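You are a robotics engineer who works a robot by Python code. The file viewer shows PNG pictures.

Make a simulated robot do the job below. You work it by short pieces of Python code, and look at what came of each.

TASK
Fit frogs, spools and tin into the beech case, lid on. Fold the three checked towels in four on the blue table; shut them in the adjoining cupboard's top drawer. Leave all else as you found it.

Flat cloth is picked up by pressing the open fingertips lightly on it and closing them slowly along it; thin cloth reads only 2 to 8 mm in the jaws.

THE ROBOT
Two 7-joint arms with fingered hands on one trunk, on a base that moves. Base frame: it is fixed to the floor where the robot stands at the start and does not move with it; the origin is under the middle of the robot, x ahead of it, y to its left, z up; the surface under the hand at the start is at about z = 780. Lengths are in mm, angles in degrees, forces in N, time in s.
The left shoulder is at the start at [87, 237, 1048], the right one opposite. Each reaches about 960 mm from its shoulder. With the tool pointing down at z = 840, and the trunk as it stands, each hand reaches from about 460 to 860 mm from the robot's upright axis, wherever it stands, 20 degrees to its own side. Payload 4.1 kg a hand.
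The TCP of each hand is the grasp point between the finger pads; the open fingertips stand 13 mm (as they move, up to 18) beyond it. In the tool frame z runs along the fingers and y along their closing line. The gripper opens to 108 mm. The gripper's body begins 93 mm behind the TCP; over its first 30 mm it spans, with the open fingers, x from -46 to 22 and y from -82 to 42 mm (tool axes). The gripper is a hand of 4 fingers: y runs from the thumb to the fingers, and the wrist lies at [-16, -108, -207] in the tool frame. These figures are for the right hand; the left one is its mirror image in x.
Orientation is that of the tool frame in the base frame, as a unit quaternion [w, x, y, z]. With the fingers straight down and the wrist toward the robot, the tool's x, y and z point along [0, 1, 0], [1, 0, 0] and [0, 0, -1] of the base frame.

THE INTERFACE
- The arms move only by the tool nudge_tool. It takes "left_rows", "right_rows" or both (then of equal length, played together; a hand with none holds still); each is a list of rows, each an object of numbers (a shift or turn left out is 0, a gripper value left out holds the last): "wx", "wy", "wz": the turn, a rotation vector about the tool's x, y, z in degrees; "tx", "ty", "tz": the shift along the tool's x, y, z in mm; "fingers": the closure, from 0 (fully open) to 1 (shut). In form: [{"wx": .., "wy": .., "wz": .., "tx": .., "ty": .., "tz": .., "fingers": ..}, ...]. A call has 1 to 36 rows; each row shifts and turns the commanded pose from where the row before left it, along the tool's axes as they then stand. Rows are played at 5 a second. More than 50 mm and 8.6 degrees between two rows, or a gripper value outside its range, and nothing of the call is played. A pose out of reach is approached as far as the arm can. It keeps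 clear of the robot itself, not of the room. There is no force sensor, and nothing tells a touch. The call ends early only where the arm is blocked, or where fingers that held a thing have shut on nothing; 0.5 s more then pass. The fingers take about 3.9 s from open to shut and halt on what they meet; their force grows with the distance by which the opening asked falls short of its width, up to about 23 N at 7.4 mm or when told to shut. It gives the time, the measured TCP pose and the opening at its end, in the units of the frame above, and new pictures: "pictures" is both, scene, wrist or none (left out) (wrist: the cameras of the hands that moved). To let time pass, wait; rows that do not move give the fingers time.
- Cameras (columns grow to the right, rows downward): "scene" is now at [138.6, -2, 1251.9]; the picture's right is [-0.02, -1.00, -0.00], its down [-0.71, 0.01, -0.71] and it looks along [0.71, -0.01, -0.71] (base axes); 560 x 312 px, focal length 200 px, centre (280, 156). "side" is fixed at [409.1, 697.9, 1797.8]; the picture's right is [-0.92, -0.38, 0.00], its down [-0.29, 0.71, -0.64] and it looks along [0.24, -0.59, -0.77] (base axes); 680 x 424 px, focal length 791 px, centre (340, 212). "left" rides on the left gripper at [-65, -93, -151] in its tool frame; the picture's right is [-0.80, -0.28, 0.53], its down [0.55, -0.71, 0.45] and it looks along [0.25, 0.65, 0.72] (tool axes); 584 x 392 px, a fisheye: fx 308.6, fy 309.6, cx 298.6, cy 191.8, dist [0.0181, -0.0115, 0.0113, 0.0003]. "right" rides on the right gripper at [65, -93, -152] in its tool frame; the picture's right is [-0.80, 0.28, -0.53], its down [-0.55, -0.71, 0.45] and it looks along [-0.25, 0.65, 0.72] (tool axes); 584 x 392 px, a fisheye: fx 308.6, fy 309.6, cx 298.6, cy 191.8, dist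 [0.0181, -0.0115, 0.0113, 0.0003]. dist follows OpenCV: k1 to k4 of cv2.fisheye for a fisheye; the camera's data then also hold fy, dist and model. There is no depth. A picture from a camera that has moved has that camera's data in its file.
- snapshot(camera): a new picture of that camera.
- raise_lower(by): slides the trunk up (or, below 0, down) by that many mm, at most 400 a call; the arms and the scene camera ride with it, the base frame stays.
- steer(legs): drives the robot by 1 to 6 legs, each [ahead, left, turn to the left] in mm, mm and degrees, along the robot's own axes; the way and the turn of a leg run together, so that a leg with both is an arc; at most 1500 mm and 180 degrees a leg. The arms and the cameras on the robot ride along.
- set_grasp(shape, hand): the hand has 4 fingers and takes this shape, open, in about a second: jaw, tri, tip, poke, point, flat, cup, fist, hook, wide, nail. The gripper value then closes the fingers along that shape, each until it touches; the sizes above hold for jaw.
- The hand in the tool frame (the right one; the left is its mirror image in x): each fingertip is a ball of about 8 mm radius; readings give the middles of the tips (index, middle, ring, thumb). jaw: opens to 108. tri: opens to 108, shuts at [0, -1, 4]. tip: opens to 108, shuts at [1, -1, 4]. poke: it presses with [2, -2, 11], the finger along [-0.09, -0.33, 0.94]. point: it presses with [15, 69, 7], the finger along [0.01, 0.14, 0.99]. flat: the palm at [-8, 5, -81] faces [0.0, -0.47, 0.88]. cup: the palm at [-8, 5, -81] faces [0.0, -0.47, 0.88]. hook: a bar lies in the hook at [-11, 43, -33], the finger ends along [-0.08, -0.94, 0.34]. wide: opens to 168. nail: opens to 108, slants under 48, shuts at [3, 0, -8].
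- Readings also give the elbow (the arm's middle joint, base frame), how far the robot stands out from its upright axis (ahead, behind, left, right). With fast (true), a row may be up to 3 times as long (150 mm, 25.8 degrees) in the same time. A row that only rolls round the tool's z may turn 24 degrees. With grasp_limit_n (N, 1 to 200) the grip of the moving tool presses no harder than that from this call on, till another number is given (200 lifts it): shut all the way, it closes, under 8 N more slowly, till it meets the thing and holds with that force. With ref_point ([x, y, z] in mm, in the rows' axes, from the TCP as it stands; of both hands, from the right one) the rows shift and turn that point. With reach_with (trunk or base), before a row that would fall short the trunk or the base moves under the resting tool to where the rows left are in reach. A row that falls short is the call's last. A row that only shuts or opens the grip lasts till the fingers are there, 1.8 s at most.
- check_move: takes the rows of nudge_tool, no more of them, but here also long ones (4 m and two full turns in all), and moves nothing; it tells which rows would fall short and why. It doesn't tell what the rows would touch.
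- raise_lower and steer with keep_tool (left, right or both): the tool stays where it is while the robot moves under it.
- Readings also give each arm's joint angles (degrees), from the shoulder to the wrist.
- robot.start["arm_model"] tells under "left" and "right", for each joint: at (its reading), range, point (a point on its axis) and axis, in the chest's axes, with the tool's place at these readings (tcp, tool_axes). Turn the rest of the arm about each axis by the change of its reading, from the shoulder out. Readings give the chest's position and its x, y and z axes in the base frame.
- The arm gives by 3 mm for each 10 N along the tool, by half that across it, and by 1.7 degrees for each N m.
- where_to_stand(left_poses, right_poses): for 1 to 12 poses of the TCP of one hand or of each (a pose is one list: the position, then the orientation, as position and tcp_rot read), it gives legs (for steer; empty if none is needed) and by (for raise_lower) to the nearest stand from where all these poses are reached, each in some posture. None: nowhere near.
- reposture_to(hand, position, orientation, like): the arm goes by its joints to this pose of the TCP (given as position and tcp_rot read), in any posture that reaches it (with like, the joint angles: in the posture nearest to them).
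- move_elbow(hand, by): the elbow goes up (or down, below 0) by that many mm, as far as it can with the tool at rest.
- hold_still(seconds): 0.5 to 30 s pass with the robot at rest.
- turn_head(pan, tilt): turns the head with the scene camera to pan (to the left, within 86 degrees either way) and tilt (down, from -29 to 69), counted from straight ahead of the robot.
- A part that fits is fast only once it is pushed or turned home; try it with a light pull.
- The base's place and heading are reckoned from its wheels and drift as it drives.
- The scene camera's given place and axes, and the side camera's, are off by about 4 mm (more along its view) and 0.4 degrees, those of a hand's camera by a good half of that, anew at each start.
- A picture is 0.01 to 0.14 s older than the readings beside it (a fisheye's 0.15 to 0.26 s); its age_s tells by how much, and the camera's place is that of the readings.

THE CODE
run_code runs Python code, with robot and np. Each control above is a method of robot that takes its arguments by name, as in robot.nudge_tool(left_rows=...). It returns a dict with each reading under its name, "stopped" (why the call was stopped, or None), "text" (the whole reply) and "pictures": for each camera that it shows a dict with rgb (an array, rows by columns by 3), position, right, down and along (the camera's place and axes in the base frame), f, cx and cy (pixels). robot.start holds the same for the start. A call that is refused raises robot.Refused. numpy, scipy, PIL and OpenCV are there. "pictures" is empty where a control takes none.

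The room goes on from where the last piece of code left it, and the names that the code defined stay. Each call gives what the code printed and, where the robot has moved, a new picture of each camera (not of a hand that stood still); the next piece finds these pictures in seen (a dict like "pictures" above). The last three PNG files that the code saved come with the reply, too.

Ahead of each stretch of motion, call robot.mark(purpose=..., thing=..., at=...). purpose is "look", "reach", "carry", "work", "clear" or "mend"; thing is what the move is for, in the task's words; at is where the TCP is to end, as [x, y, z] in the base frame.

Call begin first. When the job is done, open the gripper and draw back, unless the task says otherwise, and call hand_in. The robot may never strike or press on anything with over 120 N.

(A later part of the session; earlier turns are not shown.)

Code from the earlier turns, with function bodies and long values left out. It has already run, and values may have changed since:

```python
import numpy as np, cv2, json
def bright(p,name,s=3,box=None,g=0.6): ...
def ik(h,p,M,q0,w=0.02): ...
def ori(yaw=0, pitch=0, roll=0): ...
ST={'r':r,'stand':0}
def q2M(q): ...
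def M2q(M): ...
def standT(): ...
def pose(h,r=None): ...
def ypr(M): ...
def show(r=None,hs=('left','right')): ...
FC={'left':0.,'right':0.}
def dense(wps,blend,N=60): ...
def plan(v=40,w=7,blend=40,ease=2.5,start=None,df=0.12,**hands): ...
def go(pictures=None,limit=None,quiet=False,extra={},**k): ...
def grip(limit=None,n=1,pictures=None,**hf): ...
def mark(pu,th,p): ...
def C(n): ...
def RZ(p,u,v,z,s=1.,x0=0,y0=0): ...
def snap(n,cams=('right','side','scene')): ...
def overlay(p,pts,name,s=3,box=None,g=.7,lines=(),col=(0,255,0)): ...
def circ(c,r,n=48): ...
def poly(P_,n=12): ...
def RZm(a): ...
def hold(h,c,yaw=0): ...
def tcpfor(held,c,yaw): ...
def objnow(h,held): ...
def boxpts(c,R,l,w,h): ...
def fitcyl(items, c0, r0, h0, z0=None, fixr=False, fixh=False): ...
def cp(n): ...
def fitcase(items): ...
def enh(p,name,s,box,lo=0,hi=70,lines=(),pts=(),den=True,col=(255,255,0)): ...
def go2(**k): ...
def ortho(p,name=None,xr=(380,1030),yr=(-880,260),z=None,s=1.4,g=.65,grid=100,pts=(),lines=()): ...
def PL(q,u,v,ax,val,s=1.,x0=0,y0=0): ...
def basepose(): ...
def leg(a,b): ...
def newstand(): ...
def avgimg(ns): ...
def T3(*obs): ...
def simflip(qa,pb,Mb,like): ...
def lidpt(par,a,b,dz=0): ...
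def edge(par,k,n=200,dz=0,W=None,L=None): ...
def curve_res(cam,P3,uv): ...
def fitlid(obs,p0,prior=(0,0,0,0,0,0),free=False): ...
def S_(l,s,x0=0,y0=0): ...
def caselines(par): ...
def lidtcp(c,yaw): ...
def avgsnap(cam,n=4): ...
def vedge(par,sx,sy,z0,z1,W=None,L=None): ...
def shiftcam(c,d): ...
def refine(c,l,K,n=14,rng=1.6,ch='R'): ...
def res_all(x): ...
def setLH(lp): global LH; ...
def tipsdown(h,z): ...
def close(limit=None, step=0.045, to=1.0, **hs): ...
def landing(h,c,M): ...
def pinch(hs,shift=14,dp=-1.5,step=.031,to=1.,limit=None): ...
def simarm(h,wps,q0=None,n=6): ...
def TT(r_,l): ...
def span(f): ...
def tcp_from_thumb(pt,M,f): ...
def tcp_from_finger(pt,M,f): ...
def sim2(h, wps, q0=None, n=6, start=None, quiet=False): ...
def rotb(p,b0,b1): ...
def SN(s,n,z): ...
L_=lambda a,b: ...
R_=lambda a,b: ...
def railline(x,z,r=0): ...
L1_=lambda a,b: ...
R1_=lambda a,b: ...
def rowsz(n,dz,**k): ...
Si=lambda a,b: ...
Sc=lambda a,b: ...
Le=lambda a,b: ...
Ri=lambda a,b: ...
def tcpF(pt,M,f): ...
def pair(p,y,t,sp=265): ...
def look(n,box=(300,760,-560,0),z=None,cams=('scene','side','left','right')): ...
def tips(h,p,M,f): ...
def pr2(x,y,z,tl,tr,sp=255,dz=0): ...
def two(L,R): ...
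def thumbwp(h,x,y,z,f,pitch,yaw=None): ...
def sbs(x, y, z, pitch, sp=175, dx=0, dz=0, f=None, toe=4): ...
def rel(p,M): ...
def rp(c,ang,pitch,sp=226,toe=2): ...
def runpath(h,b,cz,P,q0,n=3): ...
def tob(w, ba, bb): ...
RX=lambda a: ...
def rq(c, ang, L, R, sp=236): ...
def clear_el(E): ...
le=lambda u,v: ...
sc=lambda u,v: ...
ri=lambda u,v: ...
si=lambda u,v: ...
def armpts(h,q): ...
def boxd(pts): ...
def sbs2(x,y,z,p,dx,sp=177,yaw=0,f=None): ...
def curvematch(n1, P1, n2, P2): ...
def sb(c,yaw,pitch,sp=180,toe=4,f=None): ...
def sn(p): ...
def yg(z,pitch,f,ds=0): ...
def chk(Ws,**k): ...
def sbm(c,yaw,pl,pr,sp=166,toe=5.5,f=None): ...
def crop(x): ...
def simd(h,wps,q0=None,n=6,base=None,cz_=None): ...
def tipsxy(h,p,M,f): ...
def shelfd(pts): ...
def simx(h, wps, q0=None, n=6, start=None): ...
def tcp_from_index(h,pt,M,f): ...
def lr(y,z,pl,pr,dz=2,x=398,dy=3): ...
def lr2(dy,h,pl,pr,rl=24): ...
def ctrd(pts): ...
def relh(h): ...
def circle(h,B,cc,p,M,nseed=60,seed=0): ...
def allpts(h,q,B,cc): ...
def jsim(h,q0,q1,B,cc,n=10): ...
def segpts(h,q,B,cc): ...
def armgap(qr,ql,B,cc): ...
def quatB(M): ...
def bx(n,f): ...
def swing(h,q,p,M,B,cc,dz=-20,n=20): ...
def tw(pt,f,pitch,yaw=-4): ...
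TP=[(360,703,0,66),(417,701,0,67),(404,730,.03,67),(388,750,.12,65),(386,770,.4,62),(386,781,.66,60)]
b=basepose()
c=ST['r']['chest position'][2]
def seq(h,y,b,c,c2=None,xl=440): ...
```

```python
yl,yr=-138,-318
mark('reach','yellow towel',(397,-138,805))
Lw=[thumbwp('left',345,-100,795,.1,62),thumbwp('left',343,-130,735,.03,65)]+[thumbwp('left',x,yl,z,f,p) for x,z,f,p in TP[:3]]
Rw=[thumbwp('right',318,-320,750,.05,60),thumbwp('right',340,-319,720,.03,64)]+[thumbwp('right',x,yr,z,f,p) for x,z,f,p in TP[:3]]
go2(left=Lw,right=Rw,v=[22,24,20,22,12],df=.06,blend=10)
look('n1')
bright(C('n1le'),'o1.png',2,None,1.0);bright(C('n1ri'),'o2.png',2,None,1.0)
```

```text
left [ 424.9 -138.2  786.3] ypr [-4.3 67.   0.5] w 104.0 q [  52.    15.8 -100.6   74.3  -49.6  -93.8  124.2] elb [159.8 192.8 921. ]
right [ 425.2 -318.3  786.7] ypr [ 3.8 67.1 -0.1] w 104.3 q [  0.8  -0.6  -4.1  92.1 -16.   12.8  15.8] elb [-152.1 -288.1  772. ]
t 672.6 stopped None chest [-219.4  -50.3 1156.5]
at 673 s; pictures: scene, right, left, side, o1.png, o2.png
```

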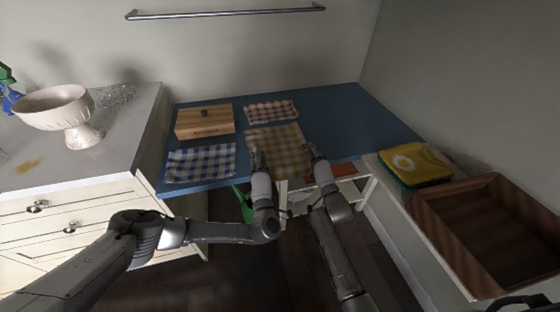

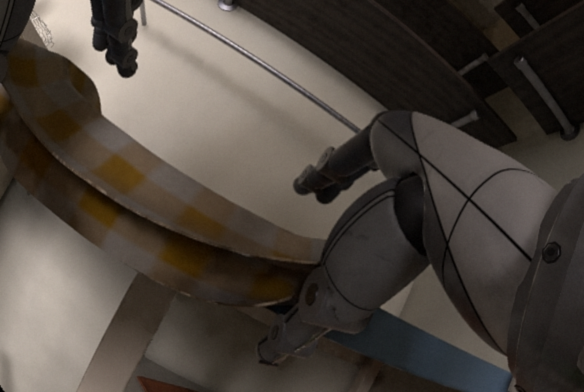

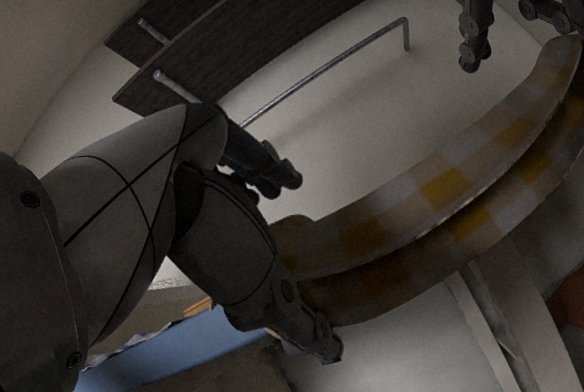

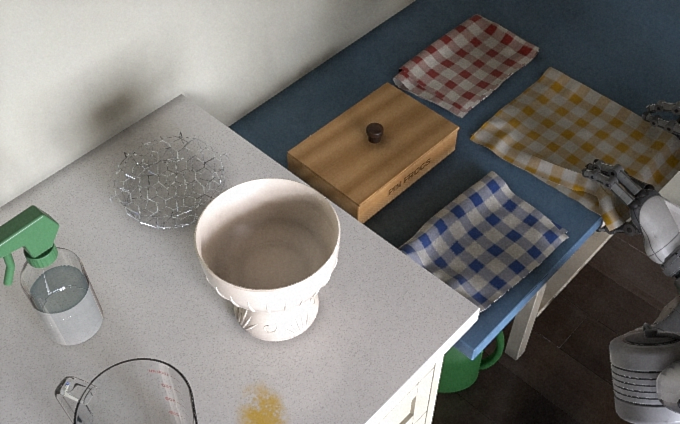

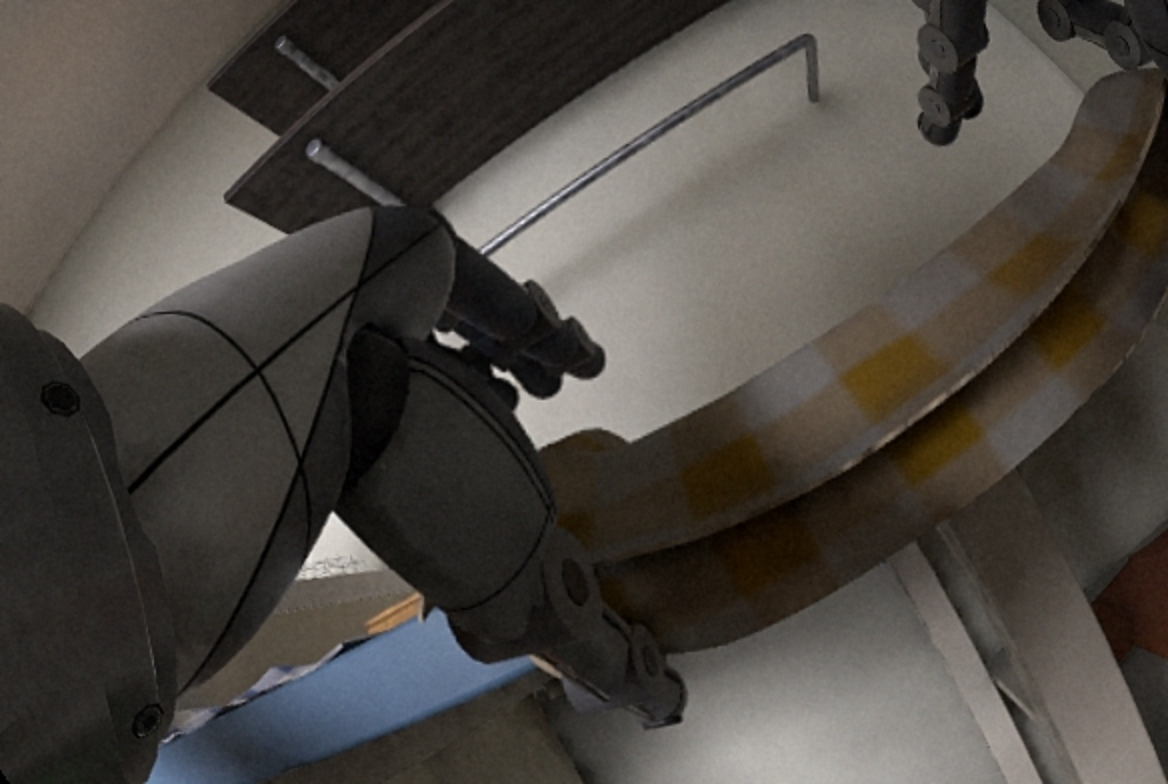

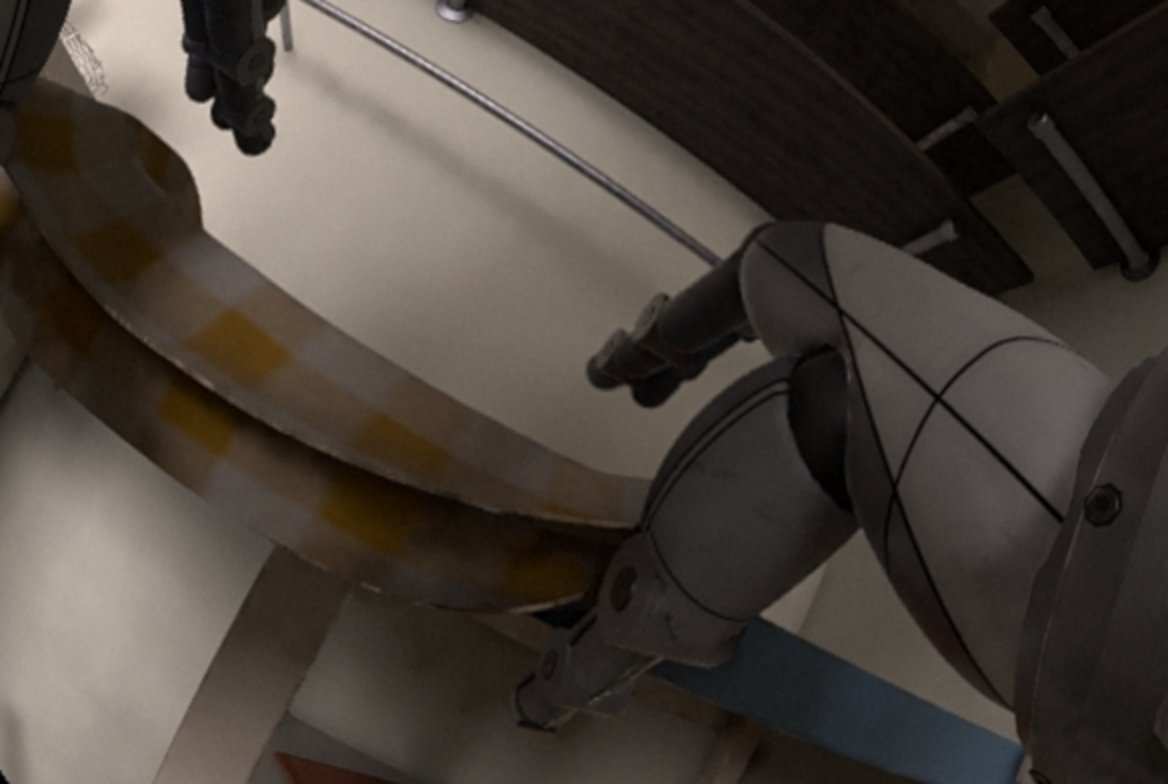

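```python
Lw=[thumbwp('left',x,yl,z,f,p) for x,z,f,p in TP[3:]]
Rw=[thumbwp('right',x,yr,z,f,p) for x,z,f,p in TP[3:]]
go2(left=Lw,right=Rw,v=[10,10,8],df=.06,blend=8)
look('n2')
bright(C('n2le'),'o1.png',2,None,1.0);bright(C('n2ri'),'o2.png',2,None,1.0)
```

```text
left [ 396.9 -137.6  805.5] ypr [-3.9 60.  -0. ] w 61.1 q [ 52.5  18.8 -98.7  87.3 -44.5 -95.6 116.3] elb [165.5 212.  929. ]
right [ 397.1 -318.   805.8] ypr [ 3.6 60.6  0.7] w 37.8 q [ -3.1   3.8  -8.7 103.5 -17.5  -1.3  20.9] elb [-181.3 -312.8  770. ]
t 676.1 stopped None chest [-219.7  -50.3 1155.6]
at 677 s; pictures: scene, right, left, side, o1.png, o2.png
```

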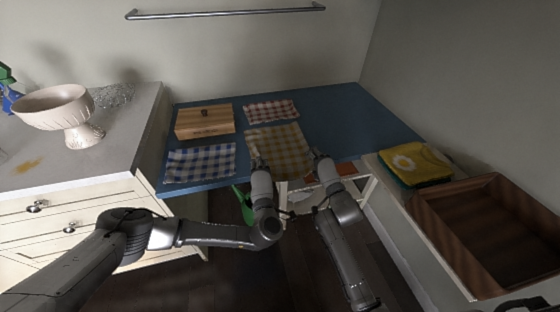

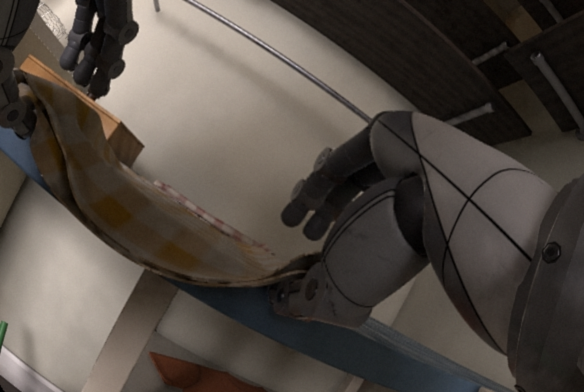

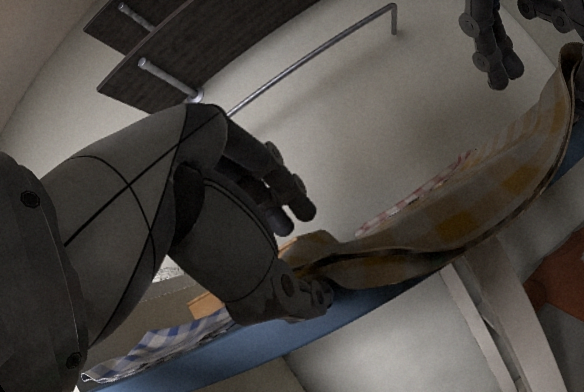

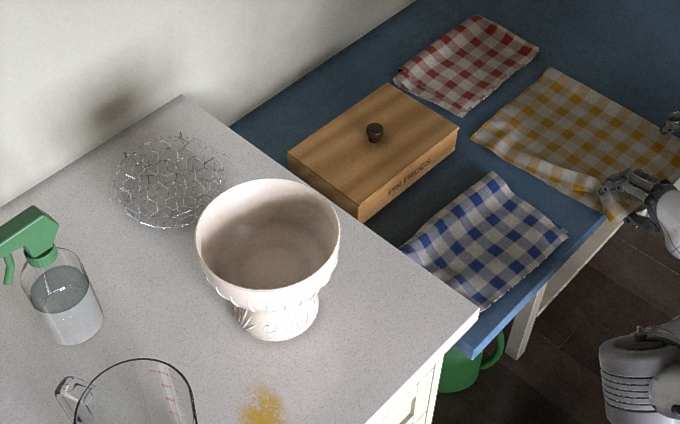

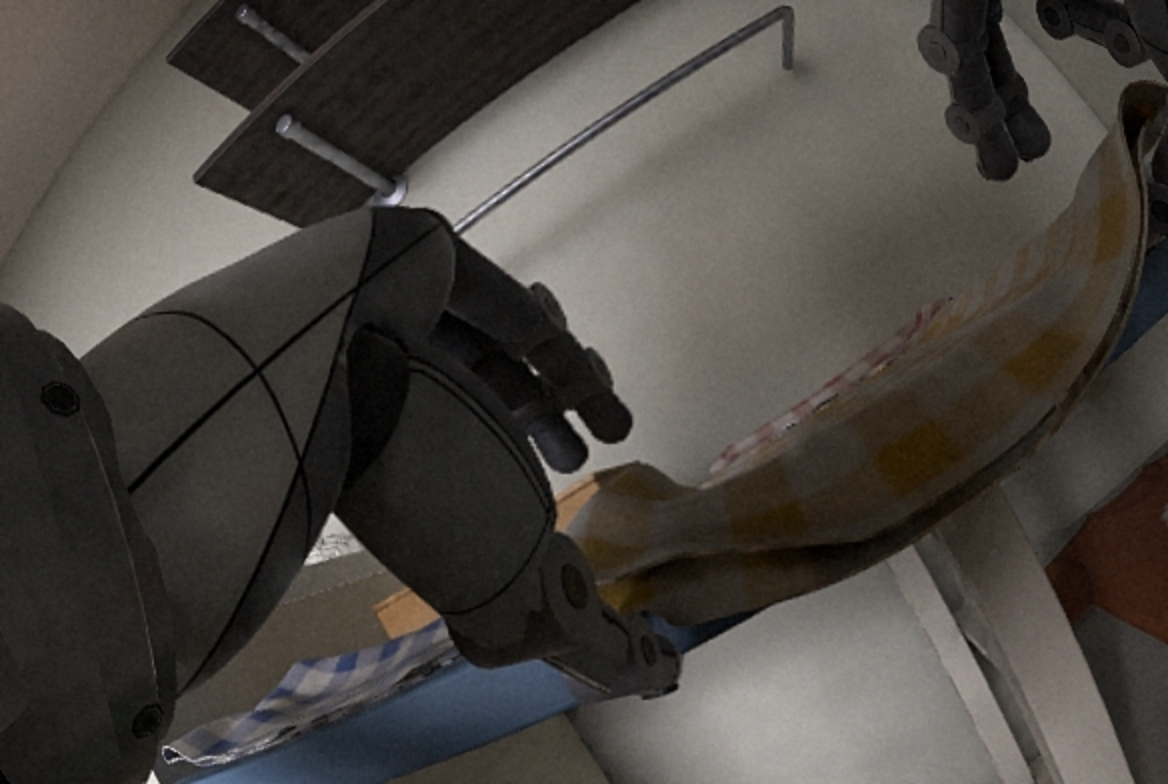

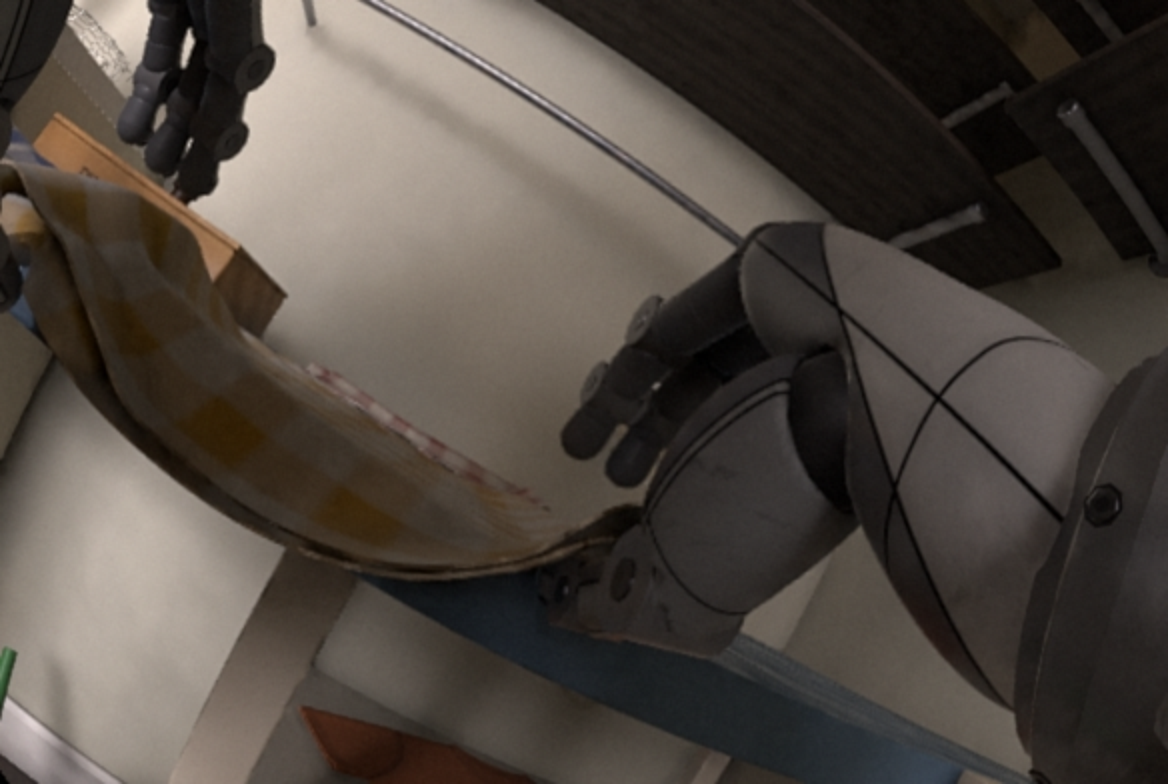

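```python
look('n2')
bright(C('n2le'),'o1.png',4,(200,150,500,380),1.4);bright(C('n2ri'),'o2.png',4,(0,30,400,340),1.4)
for h in ('left','right'): print(h,{k:v for k,v in ST['r'].items() if k.startswith(h) and ('tip' in k or 'open' in k)})
print([k for k in ST['r'].keys()])
```

```text
left {'left_fingertips': [[-9.0, 25.6, 4.4], [9.3, 25.6, 4.5], [27.7, 26.3, -0.3], [5.6, -50.6, 2.6]]}
right {'right_fingertips': [[9.1, 24.3, 3.8], [-9.0, 24.1, 3.6], [-27.9, -7.8, -59.9], [-1.8, -25.9, 2.3]]}
['stopped', 'text', 'time', 'left_position', 'left_tcp_rot', 'left_grip_width', 'left_shape', 'left_fingertips', 'left_joint angles', 'left_elbow', 'right_position', 'right_tcp_rot', 'right_grip_width', 'right_shape', 'right_fingertips', 'right_joint angles', 'right_elbow', "left joints allow a turn about the tool's z of", "right joints allow a turn about the tool's z of", 'trunk travel left (down, up)', 'robot x, y, heading', 'stands out', 'chest position', 'chest axes', 'head pan, tilt', 'pictures']
at 677 s; pictures: o1.png, o2.png
```

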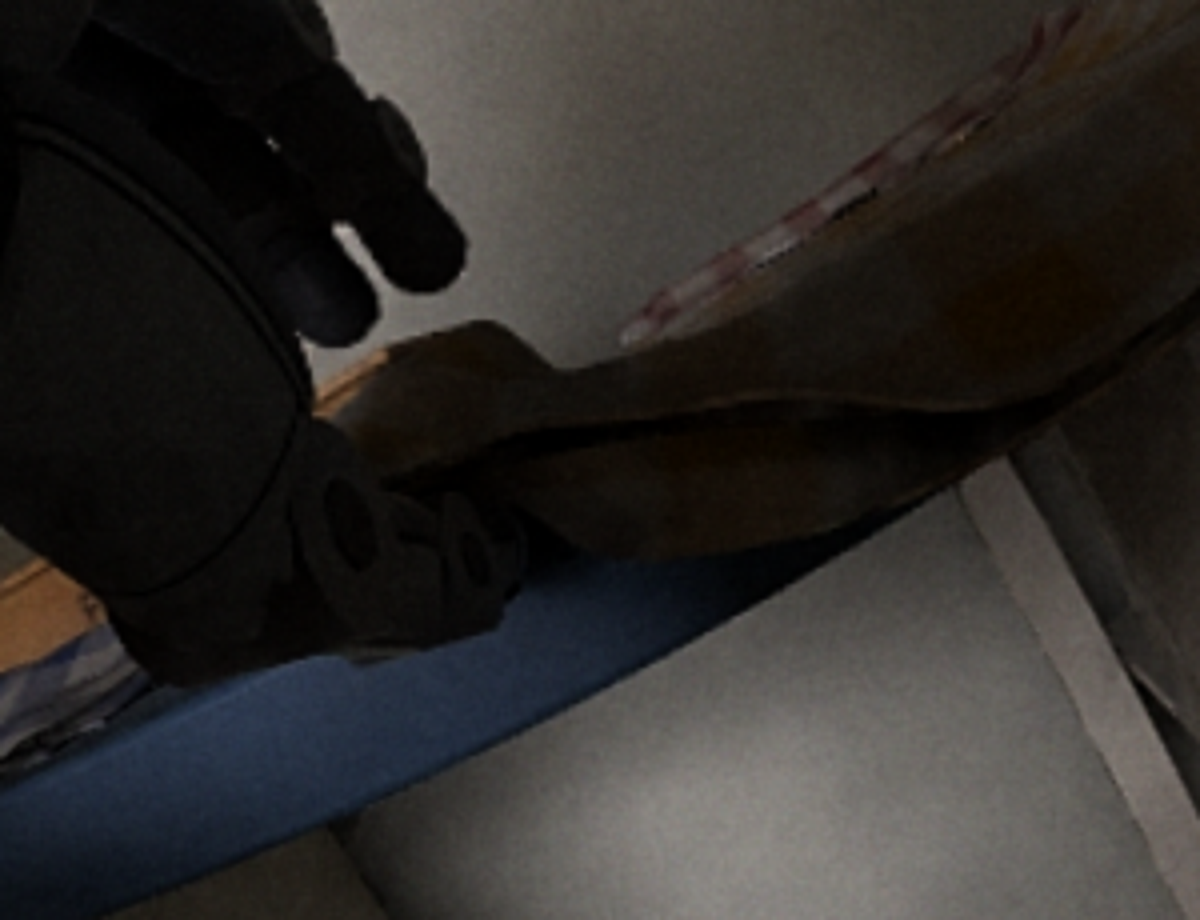

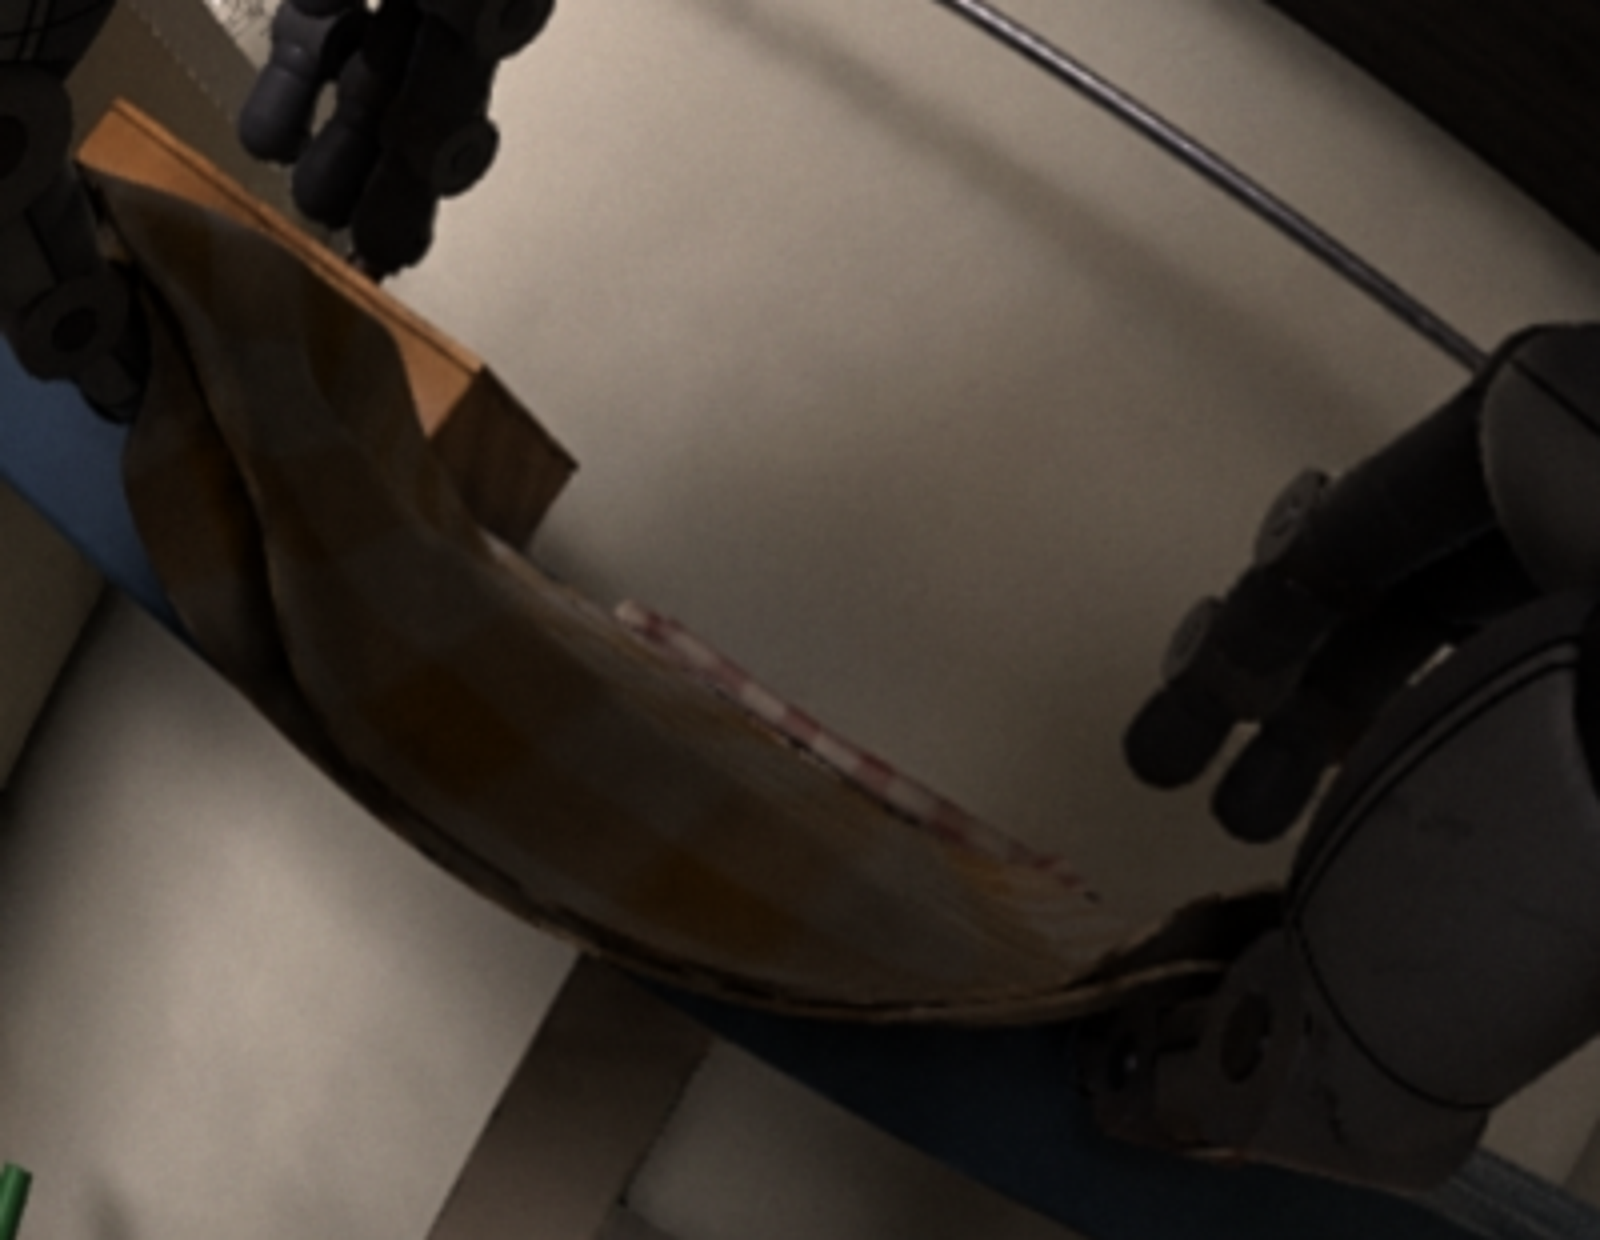

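```python
mark('work','yellow towel',(403,-138,850))
go2(left=[((397,yl,801),ori(-4,58,0),1)],right=[((397,yr,801),ori(4,58,0),1)],v=6,df=.05,ease=0,limit=200)
r=robot.hold_still(seconds=.6); ST['r']=r; show()
print(r['left_fingertips'],r['right_fingertips'])
go2(left=[((403,yl,850),ori(-4,56,0),1)],right=[((403,yr,850),ori(4,56,0),1)],v=14)
look('n3')
bright(C('n3le'),'o1.png',2,None,.8);bright(C('n3ri'),'o2.png',2,None,.8)
```

```text
left [ 396.9 -138.5  801.6] ypr [-4.6 58.2  0.4] w 10.9 q [ 52.3  19.1 -98.3  88.  -43.4 -94.5 115.7] elb [165.1 212.9 929. ]
right [ 396.8 -318.   801. ] ypr [ 4.1 57.5 -0.1] w 0.0 q [ -2.9   5.2 -10.  104.7 -17.5  -5.8  21.8] elb [-181.  -322.3  771. ]
t 679.3 stopped None chest [-219.7  -50.4 1155.7]
left [ 396.9 -138.3  801.5] ypr [-4.6 58.2  0.4] w 7.7 q [ 52.3  19.1 -98.3  88.  -43.4 -94.5 115.7] elb [165.1 212.9 929. ]
right [ 396.8 -318.   801.2] ypr [ 4.  57.5  0. ] w 0.0 q [ -2.9   5.3 -10.  104.7 -17.5  -5.9  21.8] elb [-181.  -322.3  771. ]
t 679.9 stopped None chest [-219.7  -50.3 1155.6]
[[-10.4, 10.9, 4.6], [10.1, 11.7, 2.3], [28.4, 7.8, 0.9], [-2.4, -2.9, 0.5]] [[8.8, 3.0, 2.5], [-9.2, 2.5, 5.0], [-27.3, -8.3, -63.3], [0.4, -7.9, 3.2]]
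left [ 403.5 -138.1  849.3] ypr [-3.5 56.1 -0. ] w 4.8 q [ 55.2  21.2 -94.6  95.5 -39.  -95.7 109.8] elb [179.4 220.4 950. ]
right [ 403.  -317.9  849.7] ypr [ 4.1 56.2 -0.1] w 0.0 q [ -0.2   8.9 -12.  111.6 -16.7 -16.5  24.1] elb [-163.7 -345.8  775. ]
t 681.7 stopped None chest [-219.5  -50.5 1156. ]
at 682 s; pictures: scene, right, left, side, o1.png, o2.png
```

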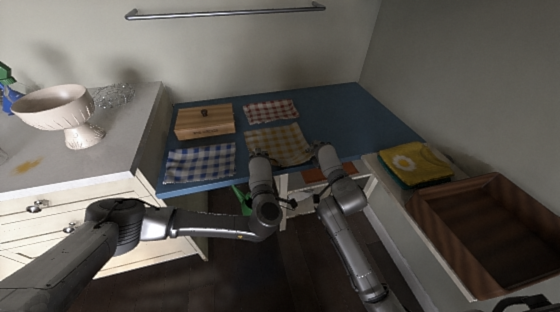

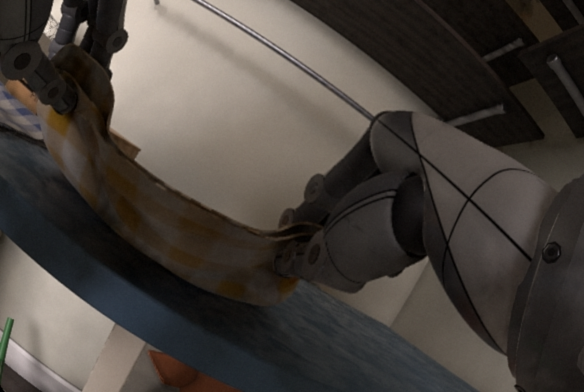

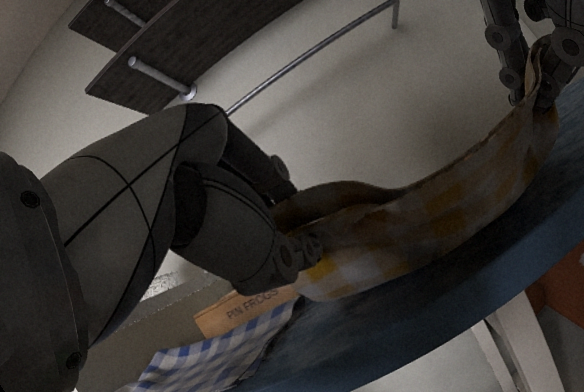

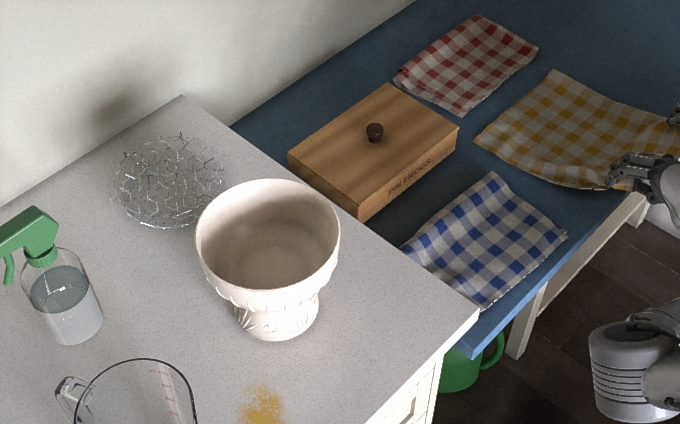

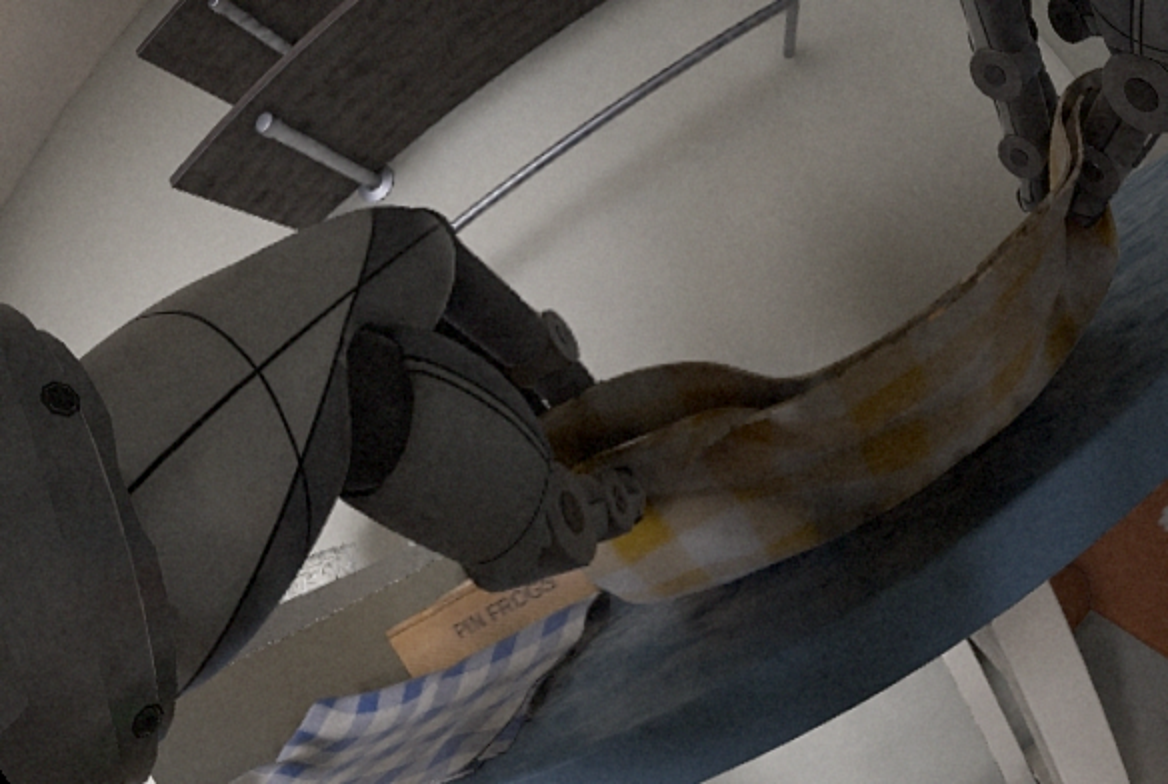

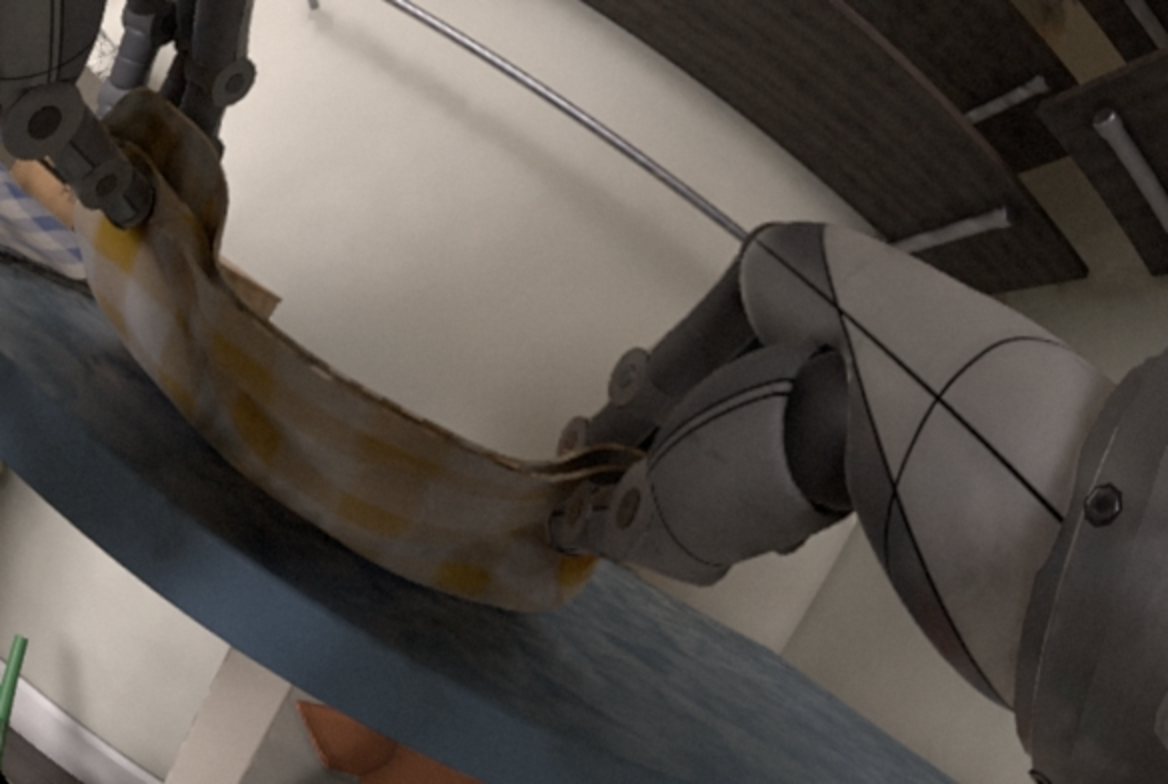

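```python
b=basepose(); c=ST['r']['chest position'][2]
x0=418
for h,y,s in (('left',yl,-4),('right',yr,4)):
    simx(h,[(b,c+90,np.array([403,y,940.]),ori(s,56,0)),(b,c+90,np.array([412,y,1010.]),ori(s,46,0)),(b,c+90,np.array([x0,y,1092.]),ori(s,35,0)),(b,c+90,np.array([x0+234,y,905.]),ori(s,34,0)),(b,c+90,np.array([x0+70,y,817.]),ori(s,43,0))])
print(ST['r']['trunk travel left (down, up)'])
```

```text
left [ 403. -138.  940.] q [ 54.  21. -95.  95. -38. -95. 110.] e 0.0 el [ 193.  220. 1039.] shelf 642 box 458 q6 [-95. -95.]
left [ 412. -138. 1010.] q [ 60.  24. -86. 107. -23. -95. 100.] e 0.0 el [ 216.  228. 1079.] shelf 582 box 471 q6 [-95. -95.]
left [ 418. -138. 1092.] q [  66.   25.  -74.  115.   -2. -100.   89.] e 0.0 el [ 239.  222. 1128.] shelf 507 box 508 q6 [-100.  -96.]
left [ 652. -138.  905.] q [ 66.  11. -83.  46.  -9. -46. 104.] e 0.0 el [ 223.  131. 1092.] shelf 457 box 536 q6 [-92. -46.]
left [ 488. -138.  817.] q [ 49.  15. -89.  69. -33. -70. 116.] e 0.0 el [ 169.  193. 1005.] shelf 493 box 469 q6 [-70. -51.]
right [ 403. -318.  940.] q [ -1.   9. -12. 111. -16. -17.  24.] e 0.0 el [-149. -348.  867.] shelf 397 box 215 q6 [-17. -16.]
right [ 412. -318. 1010.] q [  9.  19. -16. 122.  -8. -46.  27.] e 0.0 el [ -85. -411.  890.] shelf 378 box 154 q6 [-46. -21.]
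right [ 418. -318. 1092.] q [ 24.  26. -15. 129.   6. -75.  29.] e 0.0 el [  14. -451.  945.] shelf 325 box 130 q6 [-75. -51.]
right [ 652. -318.  905.] q [ 40.  14. -16.  61.   2. -27.  24.] e 0.0 el [ 112. -362.  985.] shelf 345 box 139 q6 [-67. -27.]
right [ 488. -318.  817.] q [ 11.   8. -11.  85. -13. -15.  23.] e 0.0 el [ -67. -341.  879.] shelf 375 box 208 q6 [-27. -15.]
[-661.0, 279.0]
at 682 s; pictures: none, as the robot has not moved
```

```python
mark('work','yellow towel',(x0,yl,1092))
r=robot.raise_lower(by=90); ST['r']=r; show()
go2(left=[((412,yl,1010),ori(-4,46,0),1),((x0,yl,1092),ori(-4,35,0),1)],right=[((412,yr,1010),ori(4,46,0),1),((x0,yr,1092),ori(4,35,0),1)],v=24)
look('n4')
bright(C('n4si'),'o1.png',3,(380,0,680,280),.8)
bright(C('n4sc'),'o2.png',4,(150,60,420,260),.8)
```

```text
left [ 403.3 -137.9  938.6] ypr [-3.6 56.1 -0.2] w 4.8 q [ 55.4  21.2 -95.1  95.8 -38.9 -96.2 110.1] elb [ 179.4  220.4 1041. ]
right [ 403.2 -318.1  938.3] ypr [ 4.  56.2  0. ] w 0.0 q [ -0.5   8.8 -12.  111.7 -16.7 -16.3  24.1] elb [-166.  -345.5  865. ]
t 683.4 stopped None chest [-217.5  -50.7 1246.4]
left [ 418.3 -138.3 1092.2] ypr [-4.3 34.9  0. ] w 4.8 q [  68.    26.2  -74.1  116.5   -1.9 -101.3   90.2] elb [ 226.1  223.9 1137. ]
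right [ 417.5 -318.2 1093. ] ypr [ 3.9 34.8 -0.5] w 0.0 q [ 25.7  27.  -15.5 130.2   5.9 -76.3  30. ] elb [   0.2 -456.6  949. ]
t 686.5 stopped None chest [-216.7  -51.  1246.1]
at 688 s; pictures: scene, right, left, side, o1.png, o2.png
```

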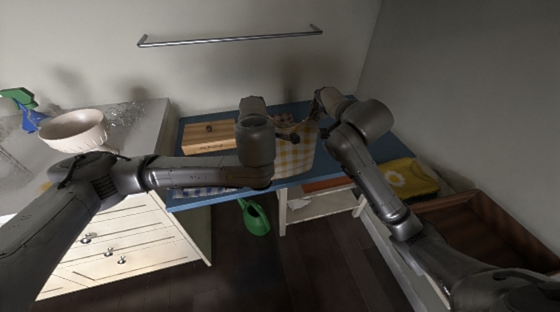

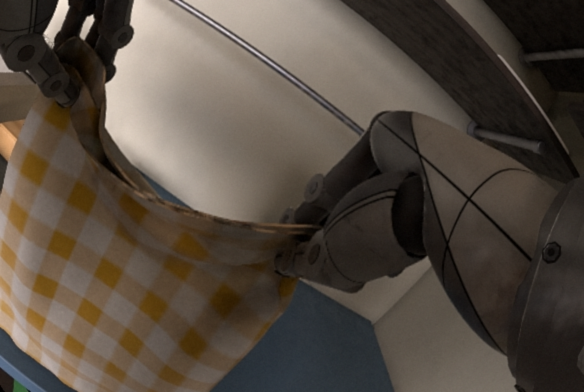

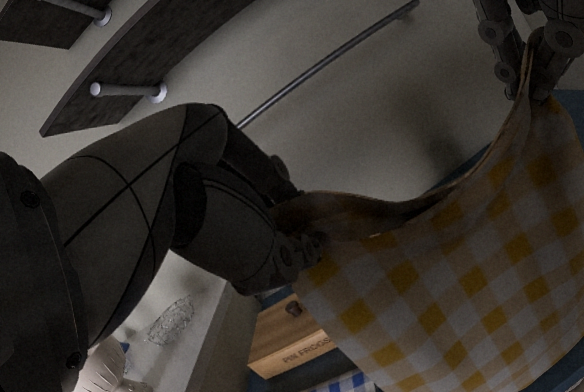

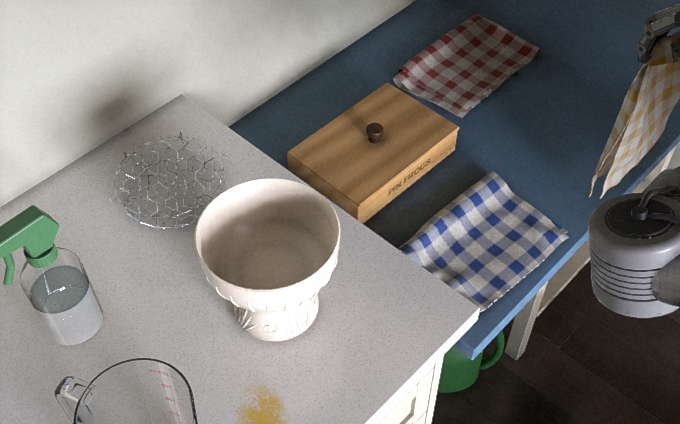

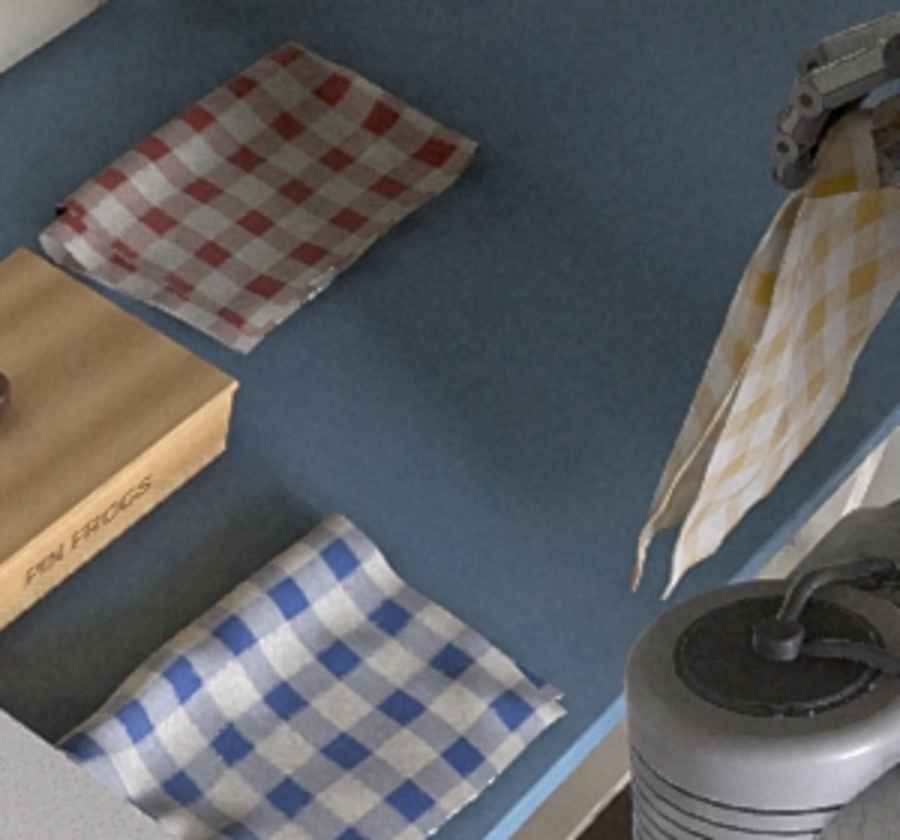

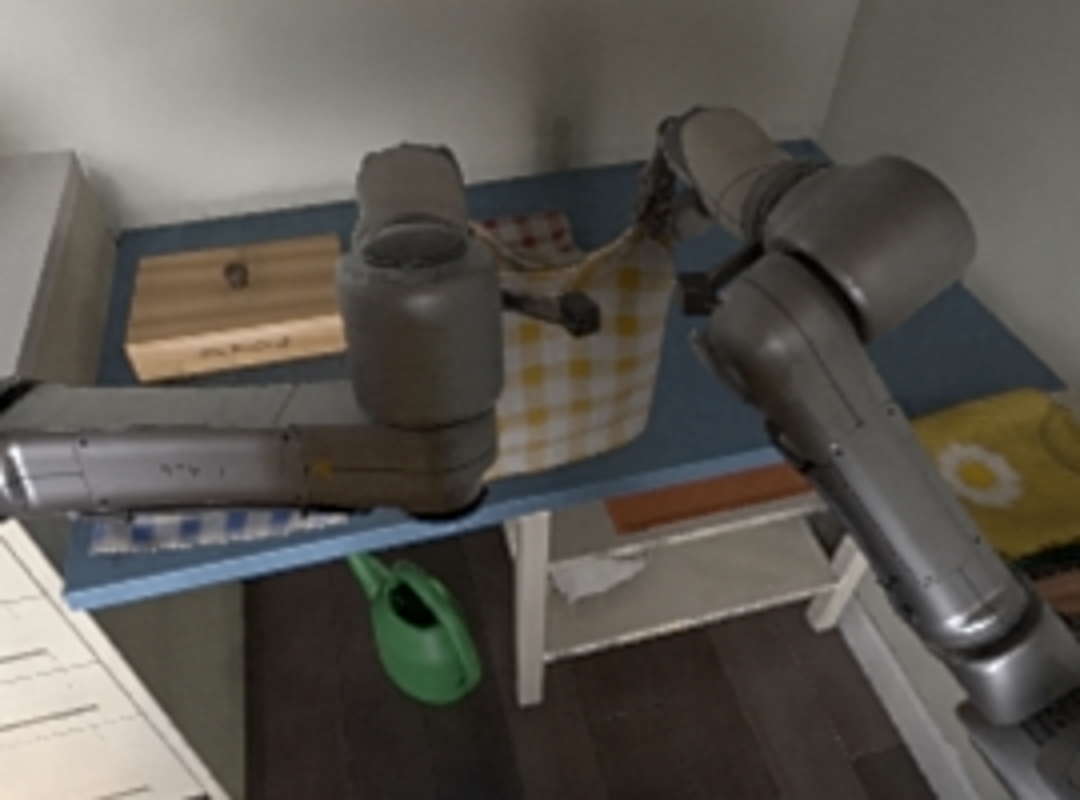

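```python
for uv in ((667,598),(635,590)): print(PL(C('n4si'),uv[0]+380*3,uv[1],1,-108,3),PL(C('n4si'),uv[0]+380*3,uv[1],1,-98,3))
mark('work','yellow towel',(x0+234,yl,905))
W=[sbs2(x0+dx,yl,z,p,0,sp=180,f=1) for dx,z,p in ((74,1052,33),(159,975,33),(234,905,34))]
go2(left=[w[0] for w in W],right=[w[1] for w in W],v=24)
look('n5')
bright(C('n5si'),'o1.png',3,(380,0,680,280),.8)
bright(C('n5le'),'o2.png',2,None,.8)
bright(C('n5sc'),'o3.png',4,(150,60,420,260),.8)
```

```text
[ 412.3 -108.   817.5] [409.3 -98.  828.4]
[ 430.3 -108.   810.1] [427.1 -98.  821. ]
left [ 654.2 -133.   904.1] ypr [-3.5 34.   0.5] w 4.8 q [ 65.3  12.9 -79.8  49.9  -9.8 -49.  101.9] elb [ 208.6  144.8 1092. ]
right [ 651.4 -315.8  906.1] ypr [ 4.  34.   0.2] w 0.0 q [ 40.5  14.7 -17.   64.6   1.6 -28.9  25.4] elb [  91.3 -366.1  982. ]
t 691.3 stopped None chest [-215.4  -50.9 1245.7]
at 691 s; pictures: scene, right, left, side, o1.png, o2.png, o3.png
```

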